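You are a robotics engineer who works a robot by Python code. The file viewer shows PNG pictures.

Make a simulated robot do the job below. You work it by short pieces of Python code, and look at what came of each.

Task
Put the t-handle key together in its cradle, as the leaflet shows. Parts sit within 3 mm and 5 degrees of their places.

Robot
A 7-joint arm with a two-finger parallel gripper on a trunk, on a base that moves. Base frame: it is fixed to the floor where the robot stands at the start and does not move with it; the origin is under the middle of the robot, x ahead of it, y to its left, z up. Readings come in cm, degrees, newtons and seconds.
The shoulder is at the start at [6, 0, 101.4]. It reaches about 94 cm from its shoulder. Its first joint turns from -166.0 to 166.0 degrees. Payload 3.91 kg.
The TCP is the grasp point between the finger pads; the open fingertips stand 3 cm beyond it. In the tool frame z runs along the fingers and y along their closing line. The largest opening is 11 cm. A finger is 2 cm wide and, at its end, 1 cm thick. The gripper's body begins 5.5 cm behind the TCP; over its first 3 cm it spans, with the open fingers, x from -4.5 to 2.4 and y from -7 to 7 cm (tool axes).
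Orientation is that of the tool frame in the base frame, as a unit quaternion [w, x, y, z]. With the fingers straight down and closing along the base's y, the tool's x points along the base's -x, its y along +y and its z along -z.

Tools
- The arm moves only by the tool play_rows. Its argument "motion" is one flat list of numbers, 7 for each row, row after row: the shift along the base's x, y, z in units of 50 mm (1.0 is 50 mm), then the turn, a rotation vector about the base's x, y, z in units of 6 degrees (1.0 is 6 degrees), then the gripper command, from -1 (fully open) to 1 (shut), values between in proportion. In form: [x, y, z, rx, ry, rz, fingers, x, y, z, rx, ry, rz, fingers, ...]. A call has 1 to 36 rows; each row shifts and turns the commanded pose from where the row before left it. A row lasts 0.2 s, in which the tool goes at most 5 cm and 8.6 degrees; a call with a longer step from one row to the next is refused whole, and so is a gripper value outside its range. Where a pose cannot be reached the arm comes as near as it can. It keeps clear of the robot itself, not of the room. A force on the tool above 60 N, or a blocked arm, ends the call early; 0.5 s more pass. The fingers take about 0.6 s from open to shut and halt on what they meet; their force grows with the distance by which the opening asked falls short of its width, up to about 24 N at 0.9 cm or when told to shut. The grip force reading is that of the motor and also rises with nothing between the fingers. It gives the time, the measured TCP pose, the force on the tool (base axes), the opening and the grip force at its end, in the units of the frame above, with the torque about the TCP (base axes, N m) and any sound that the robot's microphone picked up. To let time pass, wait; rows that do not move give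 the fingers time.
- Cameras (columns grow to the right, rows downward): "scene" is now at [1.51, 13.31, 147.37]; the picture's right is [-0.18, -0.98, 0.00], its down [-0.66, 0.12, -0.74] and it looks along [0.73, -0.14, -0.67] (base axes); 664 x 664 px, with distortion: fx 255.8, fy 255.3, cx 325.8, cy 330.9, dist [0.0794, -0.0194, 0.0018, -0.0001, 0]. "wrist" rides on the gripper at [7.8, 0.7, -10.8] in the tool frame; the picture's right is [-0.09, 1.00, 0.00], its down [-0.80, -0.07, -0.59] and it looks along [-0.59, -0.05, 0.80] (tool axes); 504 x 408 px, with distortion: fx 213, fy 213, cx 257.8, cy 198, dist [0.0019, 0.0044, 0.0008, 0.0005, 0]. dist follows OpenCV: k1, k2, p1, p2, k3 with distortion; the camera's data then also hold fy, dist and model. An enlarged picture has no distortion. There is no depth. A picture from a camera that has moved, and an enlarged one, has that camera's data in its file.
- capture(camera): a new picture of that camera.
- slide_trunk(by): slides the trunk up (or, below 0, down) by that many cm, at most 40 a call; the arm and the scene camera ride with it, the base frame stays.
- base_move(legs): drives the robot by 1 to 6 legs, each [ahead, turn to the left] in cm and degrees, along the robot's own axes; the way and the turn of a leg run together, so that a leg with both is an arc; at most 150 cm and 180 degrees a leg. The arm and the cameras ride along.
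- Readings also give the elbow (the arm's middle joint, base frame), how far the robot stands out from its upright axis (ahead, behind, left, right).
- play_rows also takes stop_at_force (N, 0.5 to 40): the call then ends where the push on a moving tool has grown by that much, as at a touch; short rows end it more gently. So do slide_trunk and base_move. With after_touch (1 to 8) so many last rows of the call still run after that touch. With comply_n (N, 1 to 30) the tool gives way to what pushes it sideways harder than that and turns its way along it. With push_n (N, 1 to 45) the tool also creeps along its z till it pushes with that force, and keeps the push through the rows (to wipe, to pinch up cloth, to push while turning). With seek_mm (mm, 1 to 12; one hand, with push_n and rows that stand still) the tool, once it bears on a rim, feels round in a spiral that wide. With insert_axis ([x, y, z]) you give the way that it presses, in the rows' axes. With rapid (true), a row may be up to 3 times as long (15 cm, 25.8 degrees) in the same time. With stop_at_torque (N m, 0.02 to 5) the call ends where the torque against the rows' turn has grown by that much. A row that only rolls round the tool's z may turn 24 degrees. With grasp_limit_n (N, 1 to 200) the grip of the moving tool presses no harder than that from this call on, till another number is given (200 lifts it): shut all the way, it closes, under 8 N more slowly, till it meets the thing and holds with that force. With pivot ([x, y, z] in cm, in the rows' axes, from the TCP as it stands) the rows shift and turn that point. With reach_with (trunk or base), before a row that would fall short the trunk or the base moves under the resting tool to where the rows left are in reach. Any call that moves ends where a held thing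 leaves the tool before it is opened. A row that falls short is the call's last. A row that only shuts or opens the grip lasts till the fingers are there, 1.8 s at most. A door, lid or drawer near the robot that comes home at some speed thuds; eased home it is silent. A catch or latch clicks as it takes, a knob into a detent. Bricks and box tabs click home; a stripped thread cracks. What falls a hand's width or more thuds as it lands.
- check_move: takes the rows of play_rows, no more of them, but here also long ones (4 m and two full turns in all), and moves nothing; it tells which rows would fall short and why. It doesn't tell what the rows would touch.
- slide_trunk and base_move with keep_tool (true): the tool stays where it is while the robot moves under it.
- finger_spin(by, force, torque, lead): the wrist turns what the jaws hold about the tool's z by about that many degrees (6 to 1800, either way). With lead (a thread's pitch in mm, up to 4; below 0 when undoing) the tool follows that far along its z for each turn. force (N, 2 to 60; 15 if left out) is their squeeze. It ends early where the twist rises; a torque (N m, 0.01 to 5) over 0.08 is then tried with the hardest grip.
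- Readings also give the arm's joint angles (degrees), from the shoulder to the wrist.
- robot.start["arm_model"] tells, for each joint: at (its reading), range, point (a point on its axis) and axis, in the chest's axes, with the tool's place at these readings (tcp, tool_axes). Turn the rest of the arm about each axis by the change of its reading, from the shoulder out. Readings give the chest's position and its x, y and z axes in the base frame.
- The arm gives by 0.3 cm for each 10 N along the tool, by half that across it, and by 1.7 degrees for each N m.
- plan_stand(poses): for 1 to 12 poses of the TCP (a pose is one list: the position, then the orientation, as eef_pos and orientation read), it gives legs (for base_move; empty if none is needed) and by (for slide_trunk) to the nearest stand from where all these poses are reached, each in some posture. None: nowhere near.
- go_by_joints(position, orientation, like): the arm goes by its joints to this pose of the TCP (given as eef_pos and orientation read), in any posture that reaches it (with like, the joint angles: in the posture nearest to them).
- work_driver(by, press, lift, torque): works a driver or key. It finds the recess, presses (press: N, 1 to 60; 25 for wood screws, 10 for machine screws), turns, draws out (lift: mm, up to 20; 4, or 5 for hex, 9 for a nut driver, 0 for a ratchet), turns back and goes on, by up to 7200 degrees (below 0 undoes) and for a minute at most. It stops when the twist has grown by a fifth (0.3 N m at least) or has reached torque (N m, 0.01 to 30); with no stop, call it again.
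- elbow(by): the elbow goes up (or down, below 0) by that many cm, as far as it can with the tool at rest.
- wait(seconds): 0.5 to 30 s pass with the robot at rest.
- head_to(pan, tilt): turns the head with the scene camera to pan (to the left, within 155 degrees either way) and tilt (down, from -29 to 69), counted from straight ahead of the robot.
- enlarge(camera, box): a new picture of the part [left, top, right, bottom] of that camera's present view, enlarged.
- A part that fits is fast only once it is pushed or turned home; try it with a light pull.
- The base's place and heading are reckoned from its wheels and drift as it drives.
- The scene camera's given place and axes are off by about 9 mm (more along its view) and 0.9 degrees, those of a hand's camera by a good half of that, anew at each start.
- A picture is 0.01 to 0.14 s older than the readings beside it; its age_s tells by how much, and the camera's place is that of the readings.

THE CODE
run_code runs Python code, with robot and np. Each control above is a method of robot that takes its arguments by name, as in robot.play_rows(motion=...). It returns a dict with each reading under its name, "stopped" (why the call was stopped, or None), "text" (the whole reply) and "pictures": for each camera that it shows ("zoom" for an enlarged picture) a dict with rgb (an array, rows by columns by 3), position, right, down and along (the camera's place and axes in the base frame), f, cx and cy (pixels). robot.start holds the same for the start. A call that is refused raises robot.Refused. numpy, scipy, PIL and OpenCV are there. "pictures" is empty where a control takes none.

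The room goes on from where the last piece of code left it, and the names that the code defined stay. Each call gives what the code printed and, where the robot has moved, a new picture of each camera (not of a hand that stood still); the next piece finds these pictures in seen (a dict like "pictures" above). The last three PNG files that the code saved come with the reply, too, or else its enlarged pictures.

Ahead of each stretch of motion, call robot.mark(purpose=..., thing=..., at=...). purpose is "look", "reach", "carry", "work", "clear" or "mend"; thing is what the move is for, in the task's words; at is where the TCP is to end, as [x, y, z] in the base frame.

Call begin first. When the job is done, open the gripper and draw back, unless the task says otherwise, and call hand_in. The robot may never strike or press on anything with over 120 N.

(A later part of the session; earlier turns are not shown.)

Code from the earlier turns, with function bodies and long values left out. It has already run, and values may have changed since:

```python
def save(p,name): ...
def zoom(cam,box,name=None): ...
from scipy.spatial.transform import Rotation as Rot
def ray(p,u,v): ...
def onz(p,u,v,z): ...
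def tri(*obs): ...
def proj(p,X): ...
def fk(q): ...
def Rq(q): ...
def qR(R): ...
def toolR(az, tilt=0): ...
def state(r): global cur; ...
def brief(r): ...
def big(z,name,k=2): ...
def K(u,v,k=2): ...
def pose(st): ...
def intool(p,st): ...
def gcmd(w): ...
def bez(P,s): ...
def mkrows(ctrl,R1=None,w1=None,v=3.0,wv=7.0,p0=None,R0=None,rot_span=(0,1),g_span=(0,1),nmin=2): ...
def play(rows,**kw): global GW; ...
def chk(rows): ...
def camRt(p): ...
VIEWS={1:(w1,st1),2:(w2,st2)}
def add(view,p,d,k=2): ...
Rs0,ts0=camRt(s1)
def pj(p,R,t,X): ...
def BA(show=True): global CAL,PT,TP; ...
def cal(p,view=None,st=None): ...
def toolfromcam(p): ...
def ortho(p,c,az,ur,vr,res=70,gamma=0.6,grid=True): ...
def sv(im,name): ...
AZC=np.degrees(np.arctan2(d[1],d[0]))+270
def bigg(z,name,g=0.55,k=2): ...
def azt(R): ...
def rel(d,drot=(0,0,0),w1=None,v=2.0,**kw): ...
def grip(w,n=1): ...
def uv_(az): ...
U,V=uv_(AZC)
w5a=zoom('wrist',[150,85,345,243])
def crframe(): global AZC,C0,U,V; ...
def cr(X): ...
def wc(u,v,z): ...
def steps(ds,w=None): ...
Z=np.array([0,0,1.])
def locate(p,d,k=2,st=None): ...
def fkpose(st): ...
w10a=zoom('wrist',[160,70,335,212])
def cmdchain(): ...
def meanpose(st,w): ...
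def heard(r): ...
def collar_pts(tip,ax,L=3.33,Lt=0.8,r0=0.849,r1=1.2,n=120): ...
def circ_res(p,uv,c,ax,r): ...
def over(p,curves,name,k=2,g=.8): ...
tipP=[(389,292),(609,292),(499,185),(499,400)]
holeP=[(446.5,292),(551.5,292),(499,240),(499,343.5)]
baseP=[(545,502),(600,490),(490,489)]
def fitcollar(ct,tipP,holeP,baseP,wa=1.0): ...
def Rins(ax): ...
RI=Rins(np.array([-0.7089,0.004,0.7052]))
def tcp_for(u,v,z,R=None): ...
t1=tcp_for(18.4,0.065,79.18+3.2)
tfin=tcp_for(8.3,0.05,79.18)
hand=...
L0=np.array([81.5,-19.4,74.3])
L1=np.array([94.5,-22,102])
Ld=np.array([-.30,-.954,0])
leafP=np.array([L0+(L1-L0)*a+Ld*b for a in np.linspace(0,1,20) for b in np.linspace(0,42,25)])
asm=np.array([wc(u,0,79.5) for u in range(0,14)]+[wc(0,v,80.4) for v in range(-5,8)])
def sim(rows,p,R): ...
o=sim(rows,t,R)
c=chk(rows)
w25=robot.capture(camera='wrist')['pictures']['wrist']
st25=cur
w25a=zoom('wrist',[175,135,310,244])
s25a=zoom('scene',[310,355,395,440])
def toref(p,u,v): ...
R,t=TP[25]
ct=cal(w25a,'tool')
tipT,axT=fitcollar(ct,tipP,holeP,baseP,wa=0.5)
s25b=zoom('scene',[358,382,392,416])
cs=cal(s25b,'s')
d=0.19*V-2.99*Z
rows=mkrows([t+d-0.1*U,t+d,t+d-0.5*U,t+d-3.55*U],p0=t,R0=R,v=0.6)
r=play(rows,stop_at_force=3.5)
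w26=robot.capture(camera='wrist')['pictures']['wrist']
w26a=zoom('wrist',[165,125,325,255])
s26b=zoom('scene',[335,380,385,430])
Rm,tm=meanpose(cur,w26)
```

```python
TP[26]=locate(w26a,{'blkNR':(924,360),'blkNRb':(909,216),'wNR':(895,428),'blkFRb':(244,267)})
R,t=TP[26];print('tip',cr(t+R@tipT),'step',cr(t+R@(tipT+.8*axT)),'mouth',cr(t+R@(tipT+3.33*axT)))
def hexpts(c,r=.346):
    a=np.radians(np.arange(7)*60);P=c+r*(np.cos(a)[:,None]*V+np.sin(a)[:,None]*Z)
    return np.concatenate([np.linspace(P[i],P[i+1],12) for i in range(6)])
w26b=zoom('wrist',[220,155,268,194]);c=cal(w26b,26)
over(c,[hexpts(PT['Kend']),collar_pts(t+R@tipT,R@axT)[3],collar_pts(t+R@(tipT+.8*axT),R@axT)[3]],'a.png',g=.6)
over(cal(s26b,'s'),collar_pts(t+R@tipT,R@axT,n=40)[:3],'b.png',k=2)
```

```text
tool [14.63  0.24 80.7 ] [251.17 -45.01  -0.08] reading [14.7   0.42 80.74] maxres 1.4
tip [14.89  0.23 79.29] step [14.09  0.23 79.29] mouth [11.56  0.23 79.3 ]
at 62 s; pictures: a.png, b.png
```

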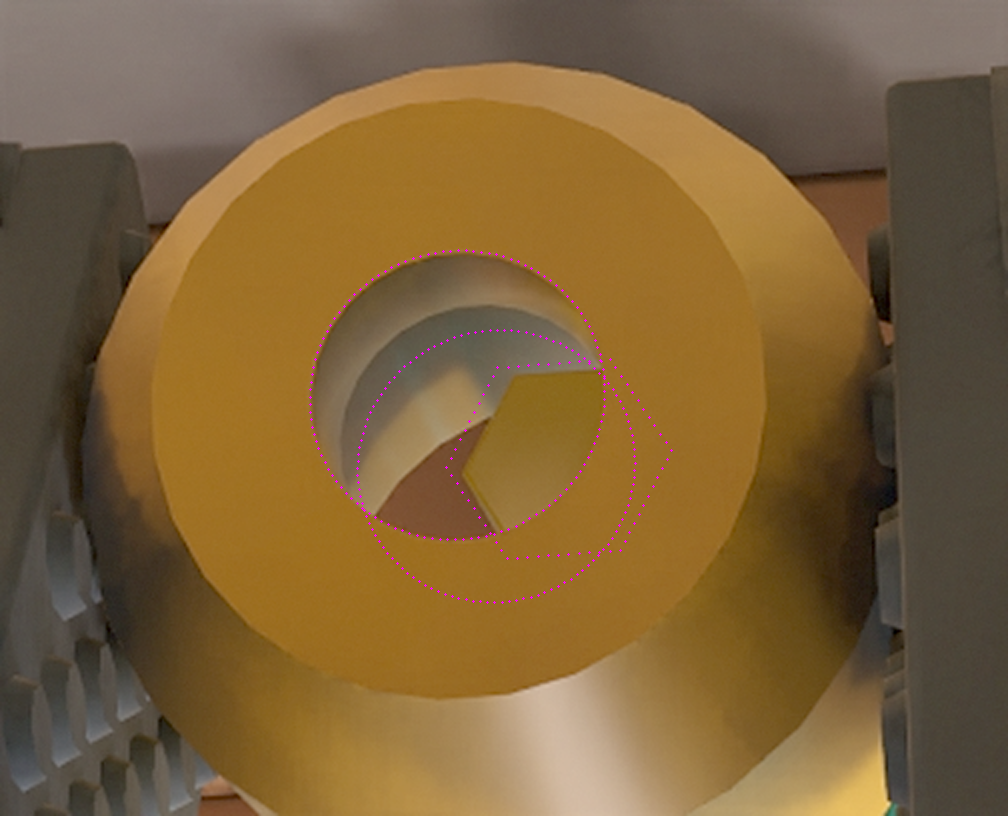

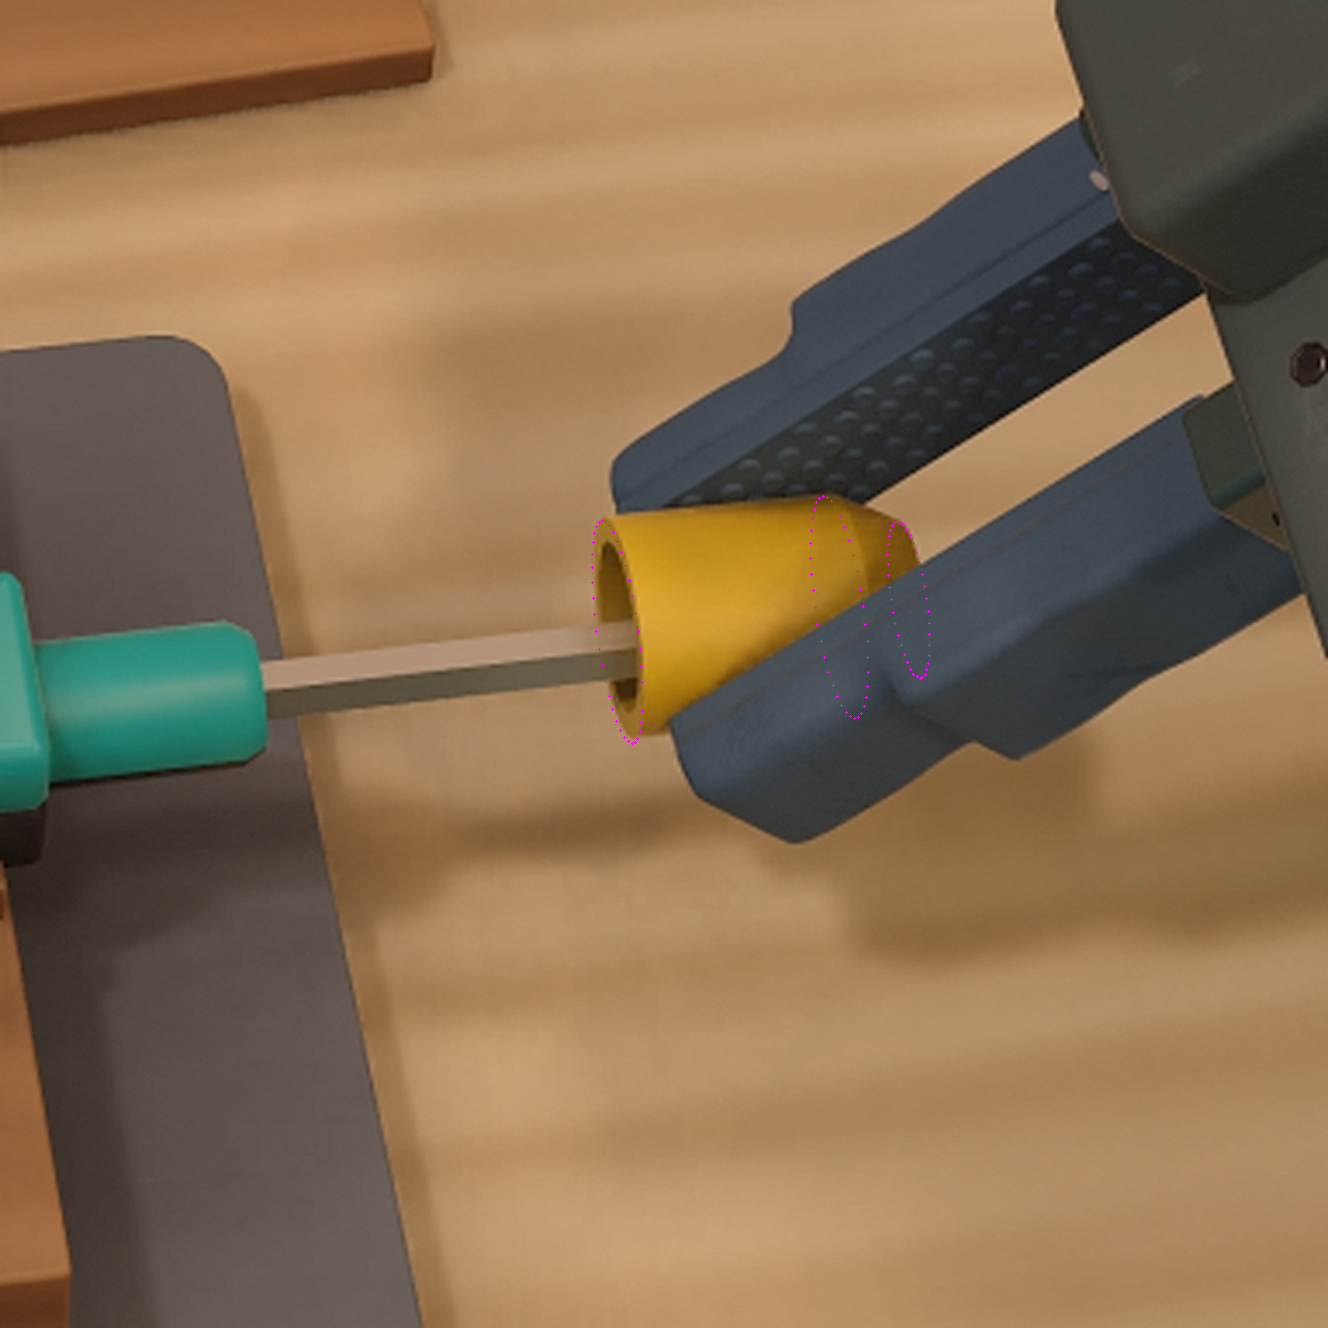

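```python
rows=steps([-0.17*V-0.145*Z-0.05*U,-0.15*U,-0.2*U,-0.2*U,-0.2*U,-0.25*U,-0.3*U,-0.4*U,-0.45*U,-0.45*U,-0.45*U,-0.4*U,-0.25*U])
rows[6:,:3]+=(-0.03*V/5)/7
r=play(rows,stop_at_force=4);heard(r)
w27=robot.capture(camera='wrist')['pictures']['wrist'];st27=cur
w27a=zoom('wrist',[165,125,325,255]);bigg(w27a,'a.png',g=.7)
s27b=zoom('scene',[305,372,375,442]);bigg(s27b,'b.png',g=.7)
Rm,tm=meanpose(cur,w27);print(cr(tm+Rm@tipT),azt(Rm))
```

```text
{'stopped': None, 'time_s': 64.4, 'eef_pos': [66.82, -10.28, 80.55], 'orientation': [0.312, -0.537, 0.752, 0.222], 'force': [-0.4, 0.0, -0.2], 'wrist_torque': [0.02, 0.01, 0.0], 'grip_width': 2.25, 'finger_force': 23.6, 'joint angles': [68.8, 53.9, 49.1, 127.3, 5.7, 31.9, -118.6], 'robot x, y, heading': [27.55, 3.72, -14.8], 'chest position': [27.61, 3.59, 101.36]}
[]
[11.22  0.05 79.14] [251.14 -45.05  -0.08]
at 64 s; pictures: scene, wrist, a.png, b.png
```

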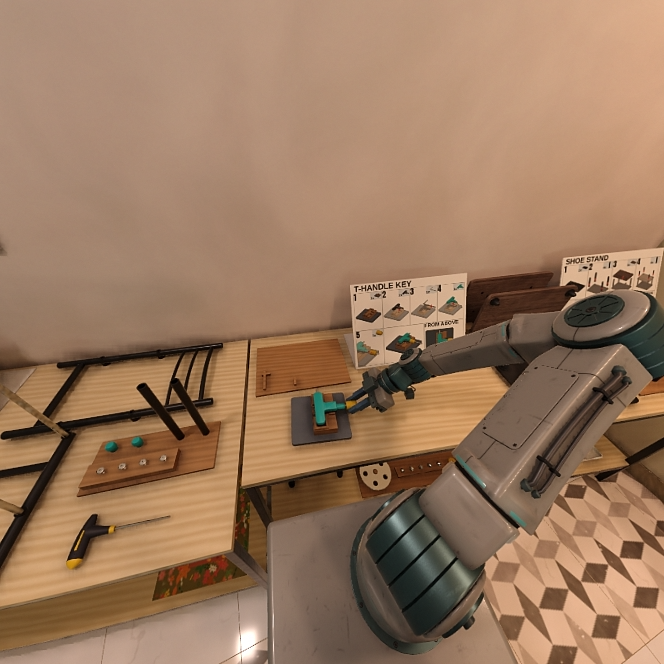

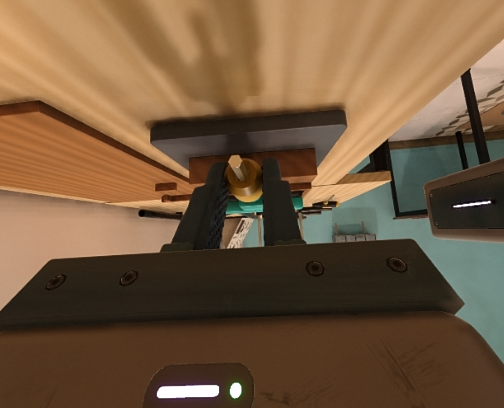

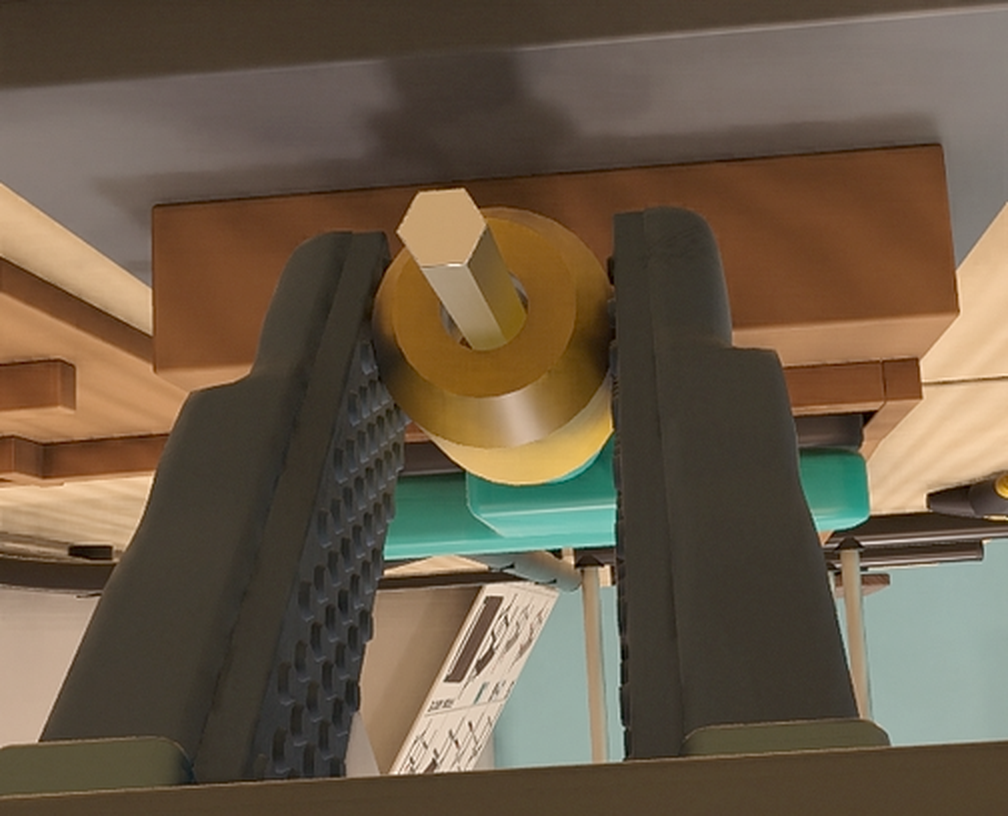

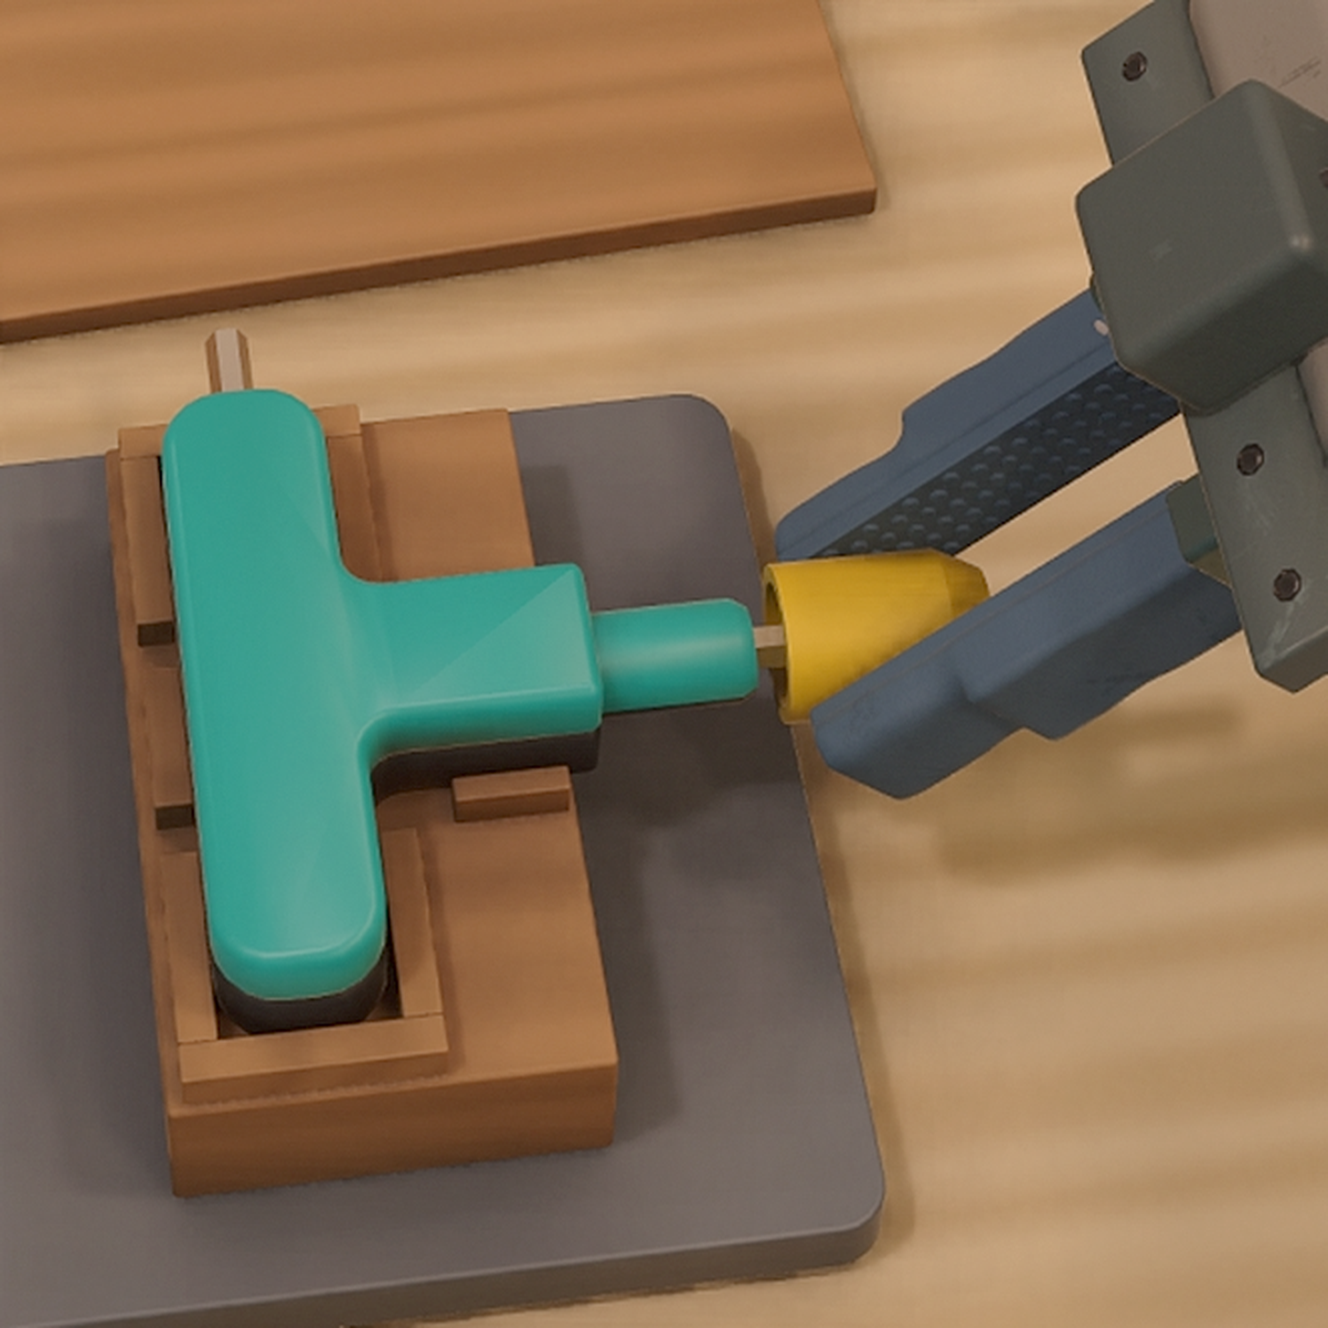

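```python
TP[27]=locate(w27a,{'blkNR':(961,311),'blkNRb':(943,143),'wNR':(922,397),'blkFRb':(151,207),'blkFR':(153,370)})
R,t=TP[27];print('tip',cr(t+R@tipT),'mouth',cr(t+R@(tipT+3.33*axT)))
robot.mark(purpose='work',thing='yellow collar',at=(t-3.0*U).round(1).tolist())
rows=steps([-x*U for x in(0.2,0.25,0.25,0.35,0.4,0.4,0.35,0.3,0.22,0.18,0.14,0.12,0.1,0.08,0,0)])
r=play(rows,stop_at_force=12);heard(r)
w28=robot.capture(camera='wrist')['pictures']['wrist'];st28=cur
w28a=zoom('wrist',[160,115,335,257]);bigg(w28a,'a.png',g=.7)
s28b=zoom('scene',[305,372,375,442]);bigg(s28b,'b.png',g=.7)
Rm,tm=meanpose(cur,w28);print(cr(tm+Rm@tipT),azt(Rm))
```

```text
tool [10.9   0.05 80.55] [251.08 -45.03  -0.03] reading [10.94  0.09 80.55] maxres 0.9
tip [11.16  0.04 79.14] mouth [ 7.83  0.04 79.15]
{'stopped': None, 'time_s': 67.8, 'eef_pos': [67.72, -7.51, 80.67], 'orientation': [0.31, -0.538, 0.752, 0.222], 'force': [-5.7, -7.6, -0.5], 'wrist_torque': [-0.19, 0.11, 0.15], 'grip_width': 2.25, 'finger_force': 23.9, 'joint angles': [65.6, 53.8, 50.1, 129.4, 6.6, 27.8, -116.4], 'robot x, y, heading': [27.55, 3.72, -14.8], 'chest position': [27.71, 3.55, 101.4]}
['mean force: [-5.04, -8.09, -0.36]', 'heard: snap']
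[ 8.22  0.07 79.25] [251.2  -44.76  -0.02]
at 68 s; pictures: scene, wrist, a.png, b.png
```

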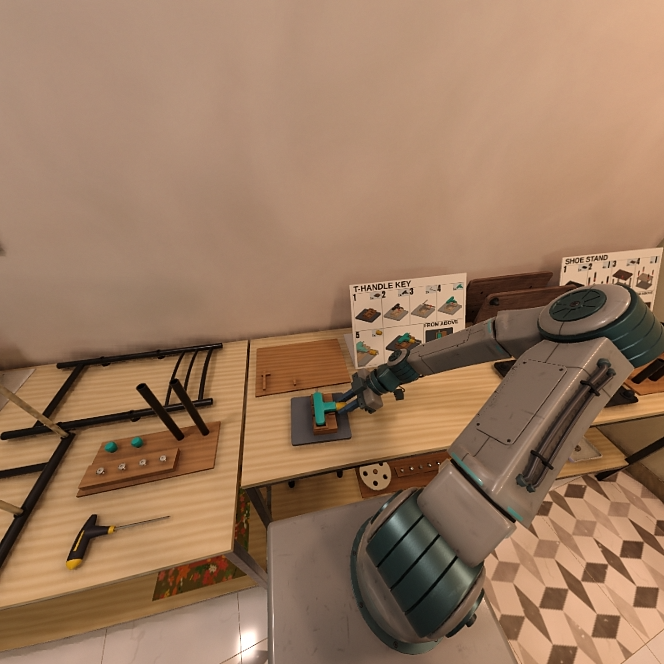

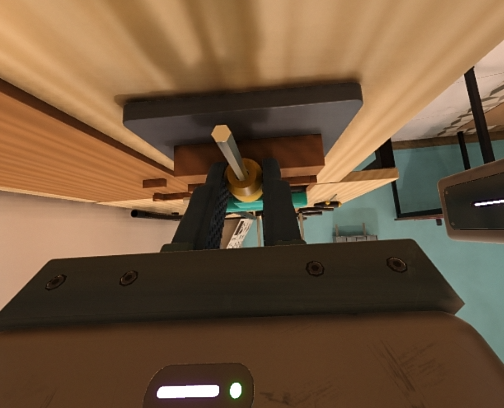

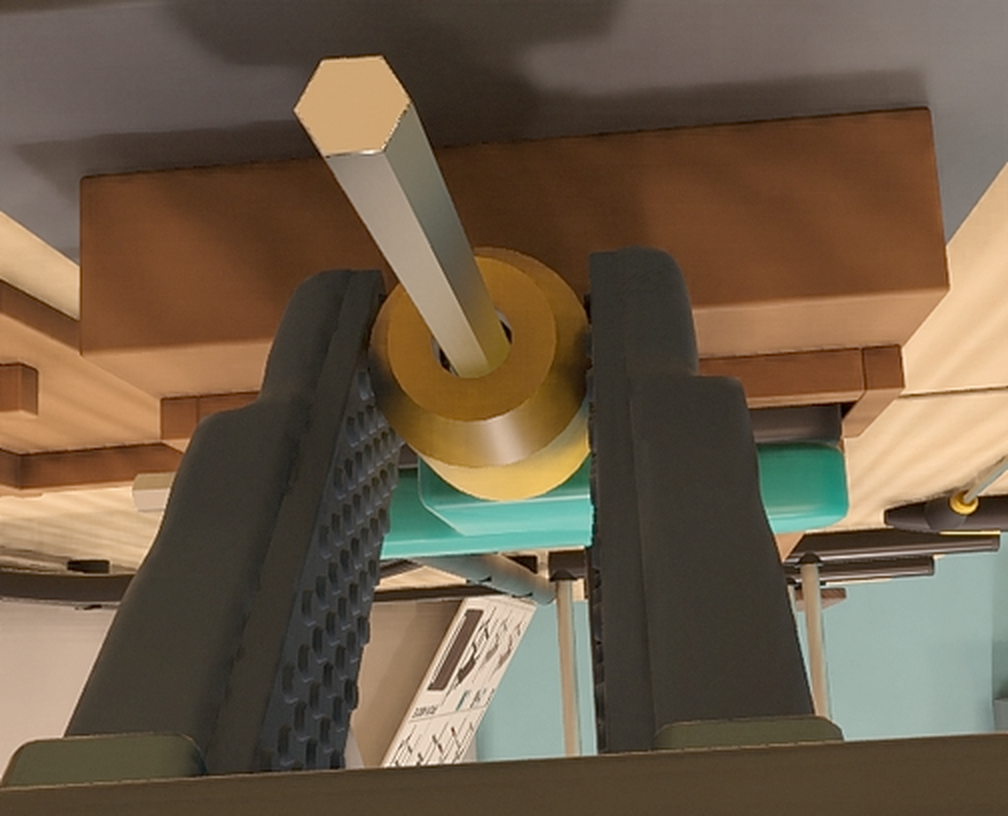

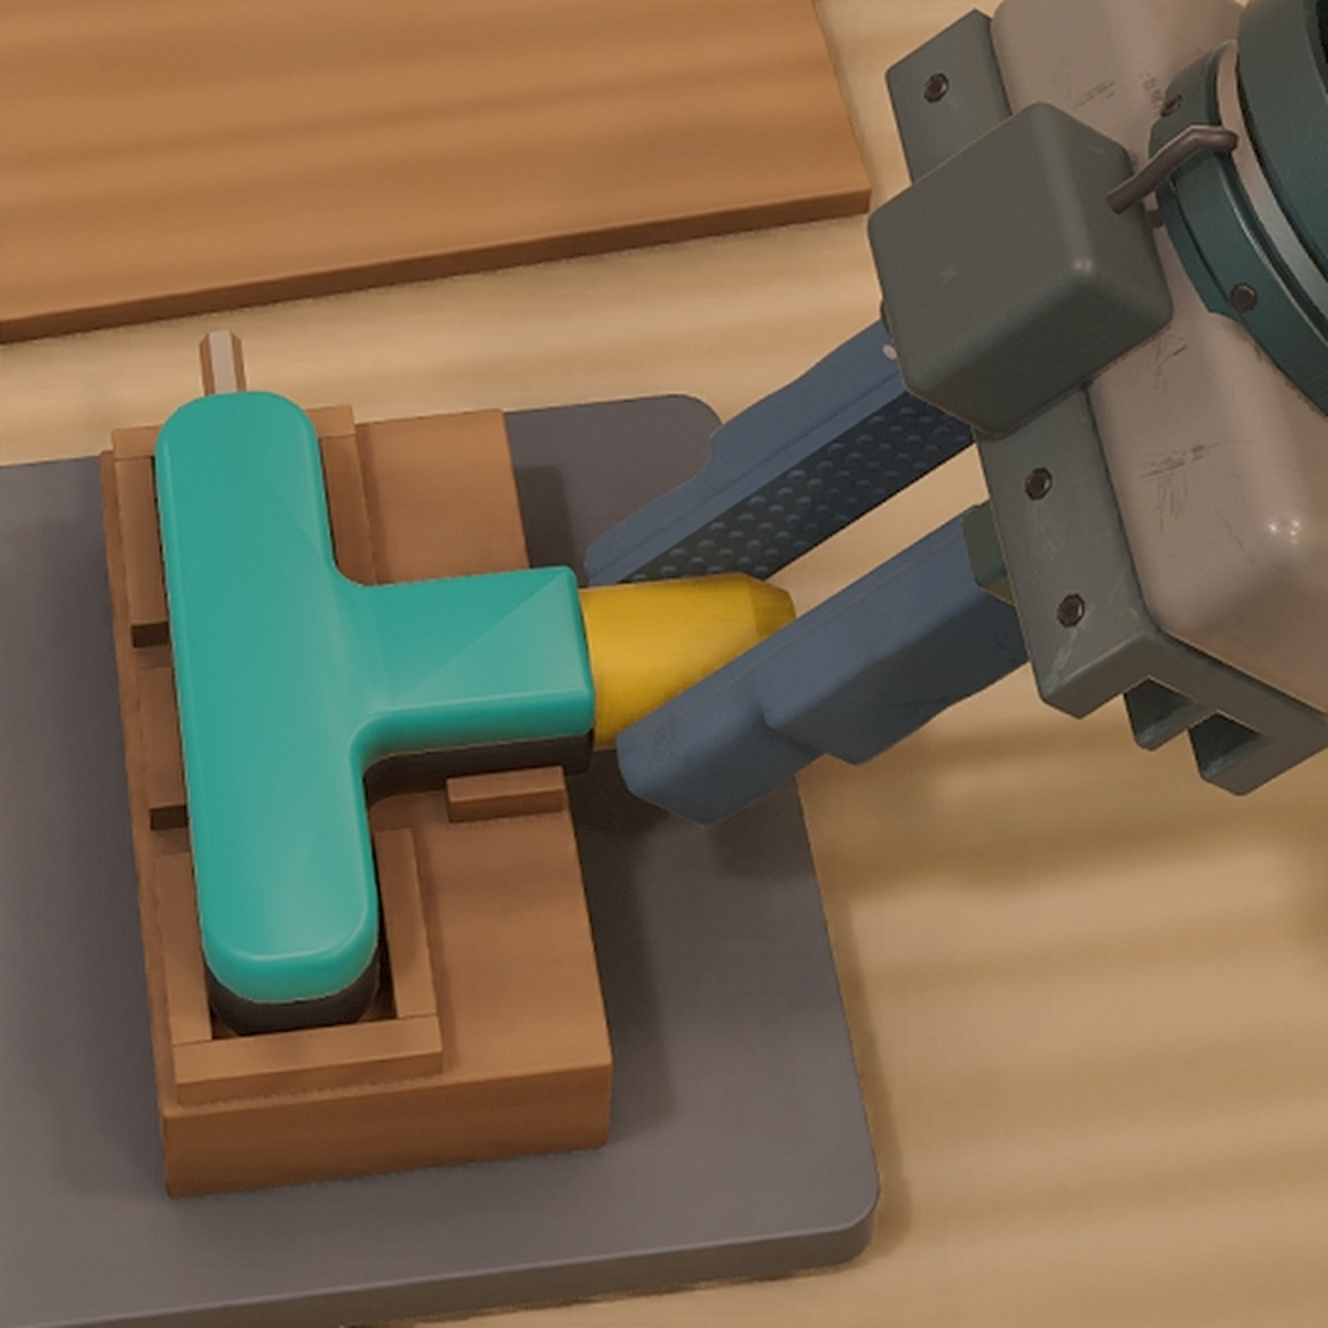

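```python
r=play(steps([0.25*U-0.03*V,0.25*U,0.15*U,0.1*U,0*U,0*U,0*U]));heard(r)
print('along u',np.array(r.get('mean force',r['force']))@U)
w29=robot.capture(camera='wrist')['pictures']['wrist'];st29=cur
w29a=zoom('wrist',[160,115,335,257]);bigg(w29a,'a.png',g=.7)
s29b=zoom('scene',[305,372,375,442]);bigg(s29b,'b.png',g=.7)
Rm,tm=meanpose(cur,w29);print(cr(tm+Rm@tipT),azt(Rm))
```

```text
{'stopped': None, 'time_s': 69.3, 'eef_pos': [67.57, -7.57, 80.66], 'orientation': [0.313, -0.539, 0.749, 0.224], 'force': [0.5, 4.8, 0.3], 'wrist_torque': [0.06, -0.05, 0.03], 'grip_width': 2.25, 'finger_force': 24.2, 'joint angles': [66.5, 54.3, 50.2, 129.2, 6.4, 28.5, -117.0], 'robot x, y, heading': [27.55, 3.72, -14.7], 'chest position': [27.64, 3.66, 101.39]}
['mean force: [1.5, 4.51, -0.39]']
along u -4.7528672262695695
[ 8.43 -0.08 79.2 ] [251.4  -45.28  -0.06]
at 69 s; pictures: scene, wrist, a.png, b.png
```

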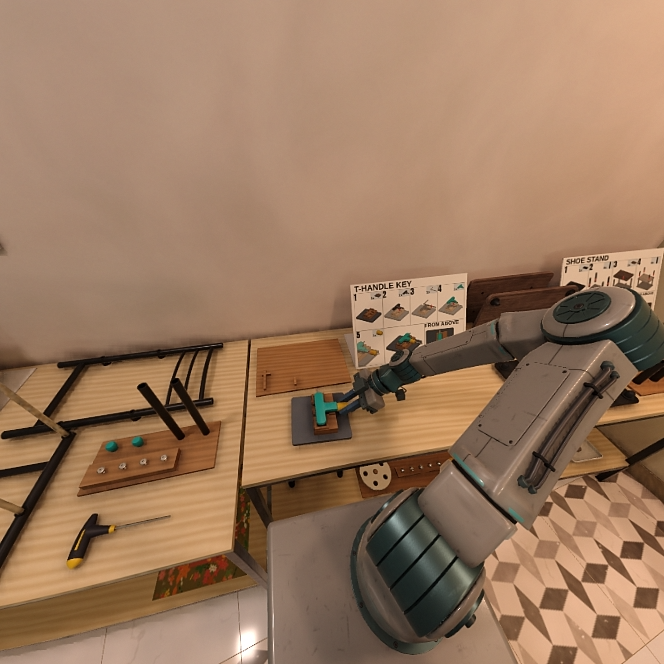

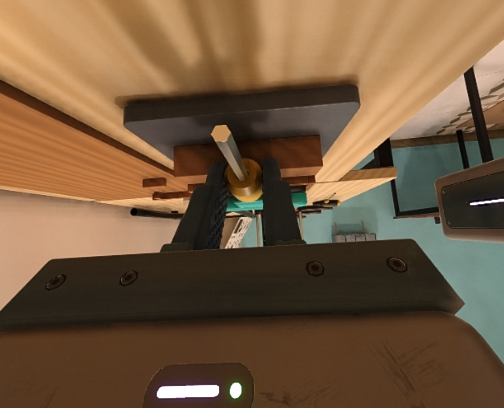

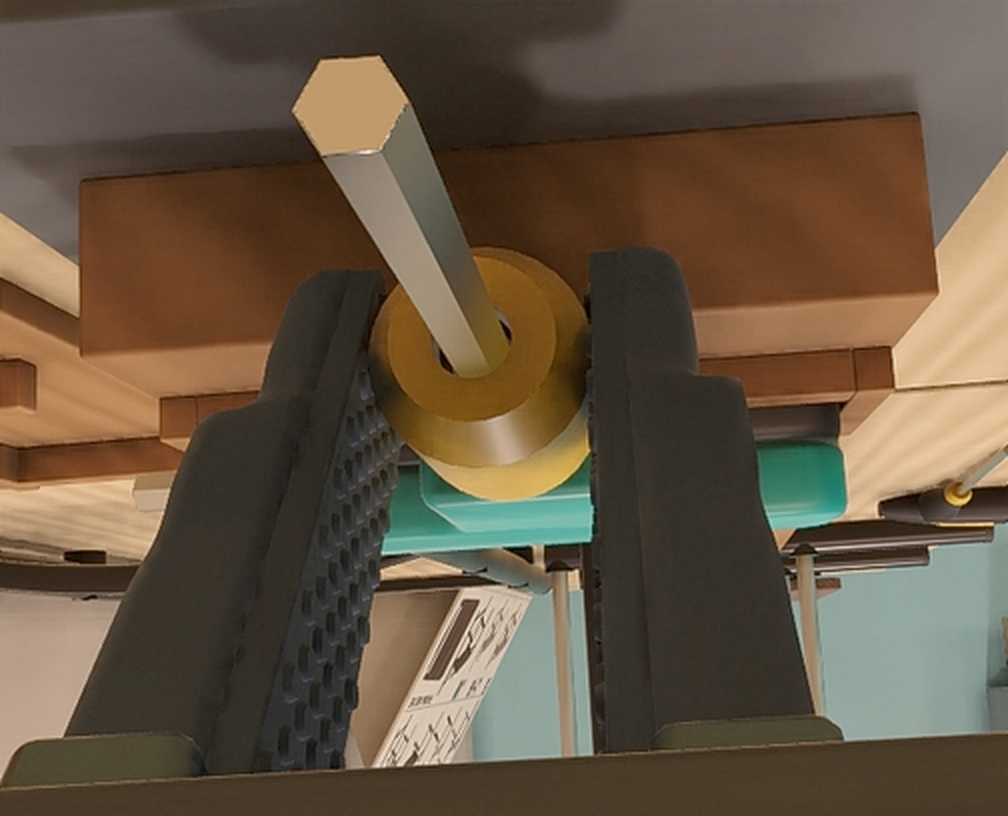

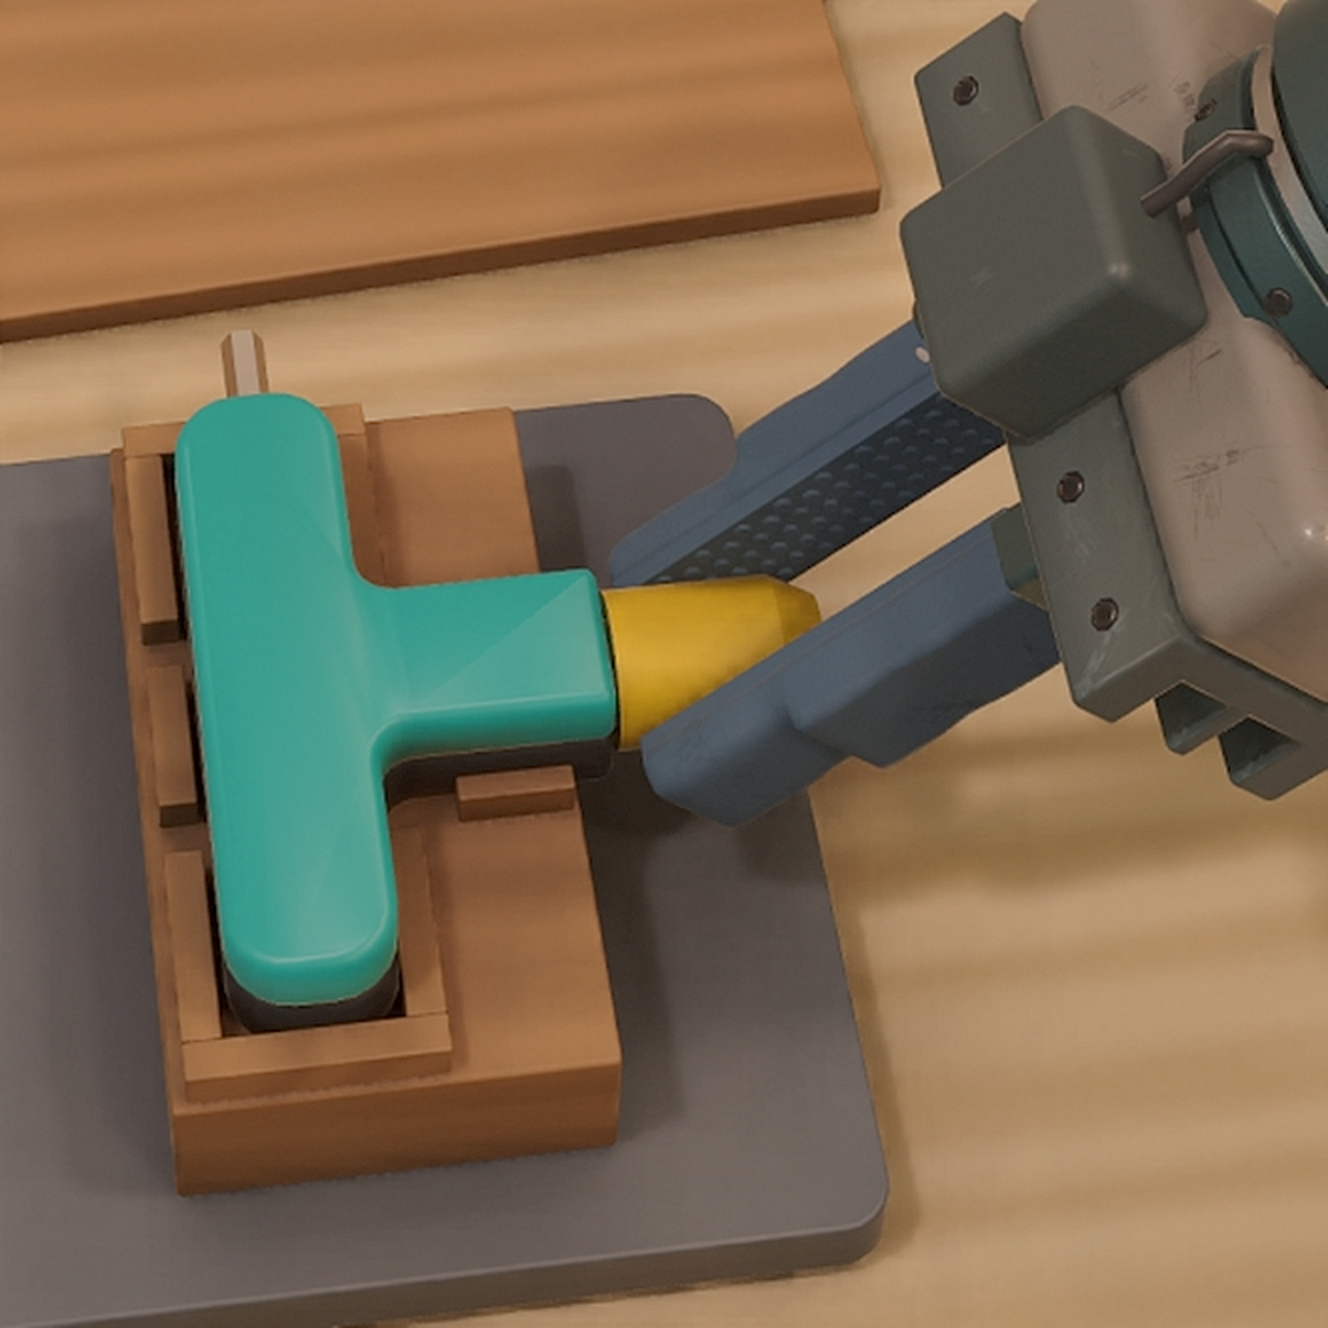

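```python
r=play(steps([-0.16*U+0.02*V,-0.13*U,0*U]));heard(r)
p,R=pose(cur);end=p+6*U+11*Z
robot.mark(purpose='clear',thing='yellow collar',at=end.round(1).tolist())
GW=4.0
rows=np.r_[grip(4.0),mkrows([p+3*U+3.5*Z,end],None,11.0,v=2.8,g_span=(0.25,1))]
c=chk(rows);assert 'every row' in c['text']
r=play(rows);heard(r)
w30=robot.capture(camera='wrist')['pictures']['wrist'];st30=cur
w30a=zoom('wrist',[160,0,350,154]);bigg(w30a,'a.png',g=.7)
s30b=zoom('scene',[288,372,368,452]);bigg(s30b,'b.png',g=.7)
sv(ortho(cal(s30b,'s'),wc(0,0,80.35),AZC,(-3,14.5),(-6.5,8),res=60),'c.png')
```

```text
{'stopped': None, 'time_s': 70.1, 'eef_pos': [67.67, -7.63, 80.57], 'orientation': [0.311, -0.537, 0.752, 0.221], 'force': [0.8, 0.1, -1.5], 'wrist_torque': [-0.04, 0.03, -0.02], 'grip_width': 2.25, 'finger_force': 23.8, 'joint angles': [66.2, 54.1, 50.2, 129.3, 6.5, 28.1, -116.6], 'robot x, y, heading': [27.55, 3.72, -14.8], 'chest position': [27.63, 3.63, 101.39]}
[]
every row is in reach
{'stopped': None, 'time_s': 72.3, 'eef_pos': [65.6, -13.11, 91.71], 'orientation': [0.311, -0.537, 0.753, 0.219], 'force': [0.4, -0.4, -0.3], 'wrist_torque': [0.0, -0.01, 0.04], 'grip_width': 10.98, 'finger_force': 0.2, 'joint angles': [79.6, 39.4, 59.8, 125.7, 11.9, 48.1, -117.1], 'robot x, y, heading': [27.55, 3.72, -14.8], 'chest position': [27.64, 3.62, 101.37]}
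[]
at 72 s; pictures: scene, wrist, a.png, b.png, c.png
```

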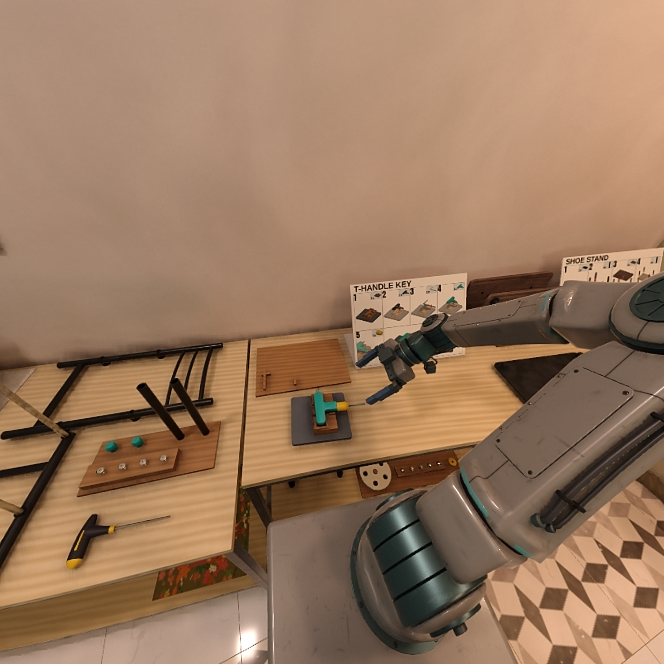

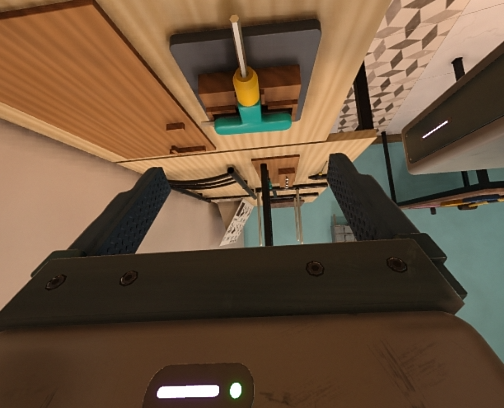

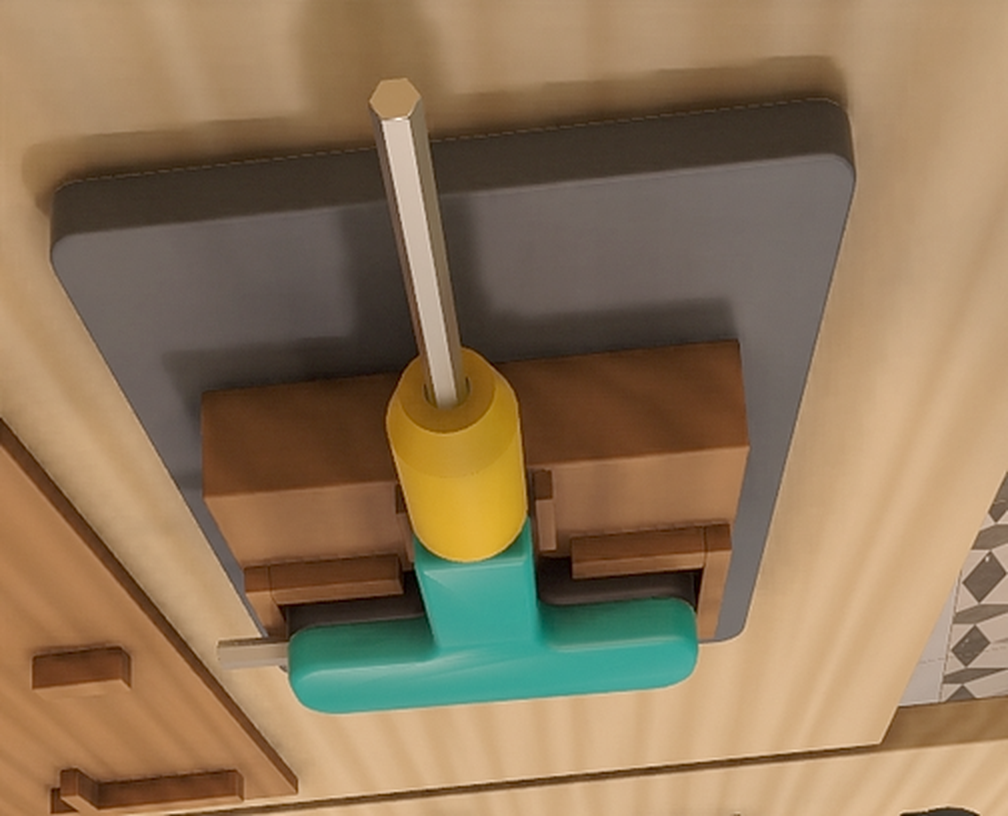

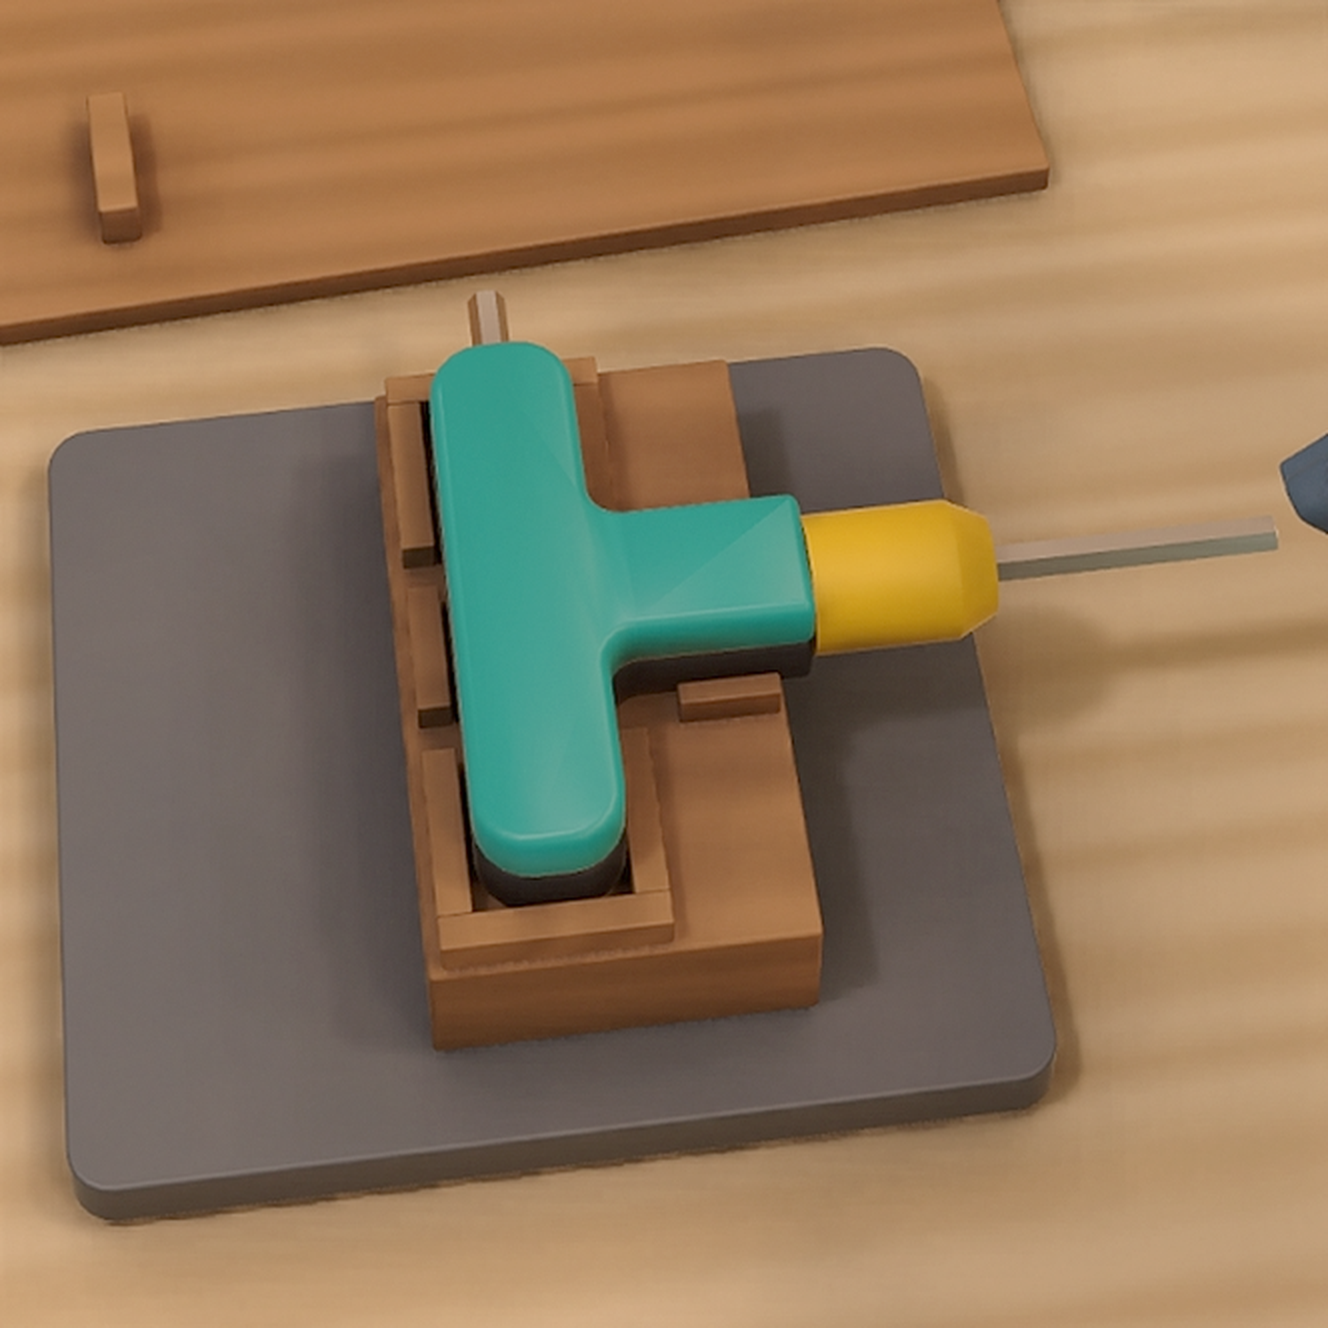

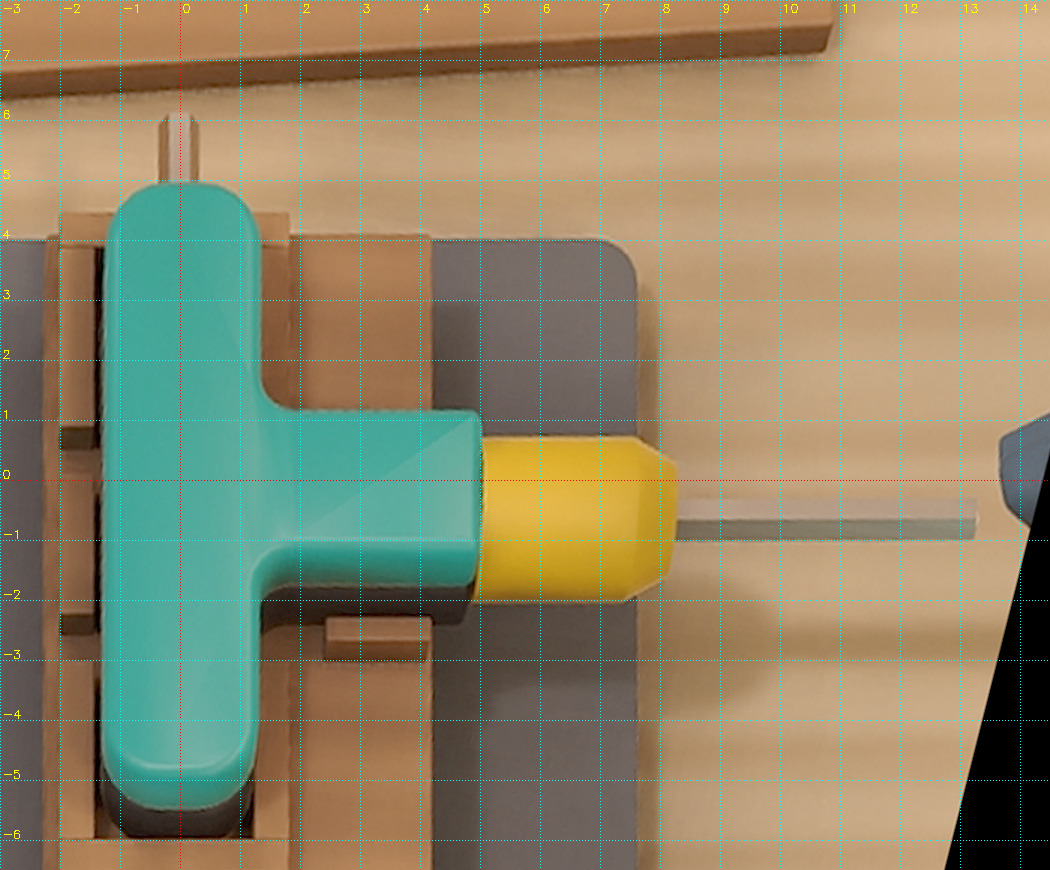

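```python
TP[30]=locate(w30a,{'blkNR':(750,443),'blkNRb':(739,339),'wNR':(732,550),'blkFRb':(201,393),'blkFR':(203,497),'wFR':(246,594)})
c=cal(w30a,30);cs=cal(s30b,'s')
for n,a,b in[('long end',(395,99),(1276,532)),('short end top',(219,660),(486,291))]:
    X,e=tri((c,*K(*a)),(cs,*K(*b)));print(n,cr(X),np.round(e,2))
print('parting plane z',PT['Bchan'][2].round(2))
```

```text
tool [13.92 -0.08 91.65] [251.08 -44.7   -0.23] reading [14.01 -0.17 91.71] maxres 1.4
long end [13.58  0.05 79.18] [0.02 0.02]
short end top [ 0.07  6.94 79.17] [0.02 0.02]
parting plane z 79.14
at 72 s; pictures: none, as the robot has not moved
```

Request:
hand_in()

```text
Handed in.
```

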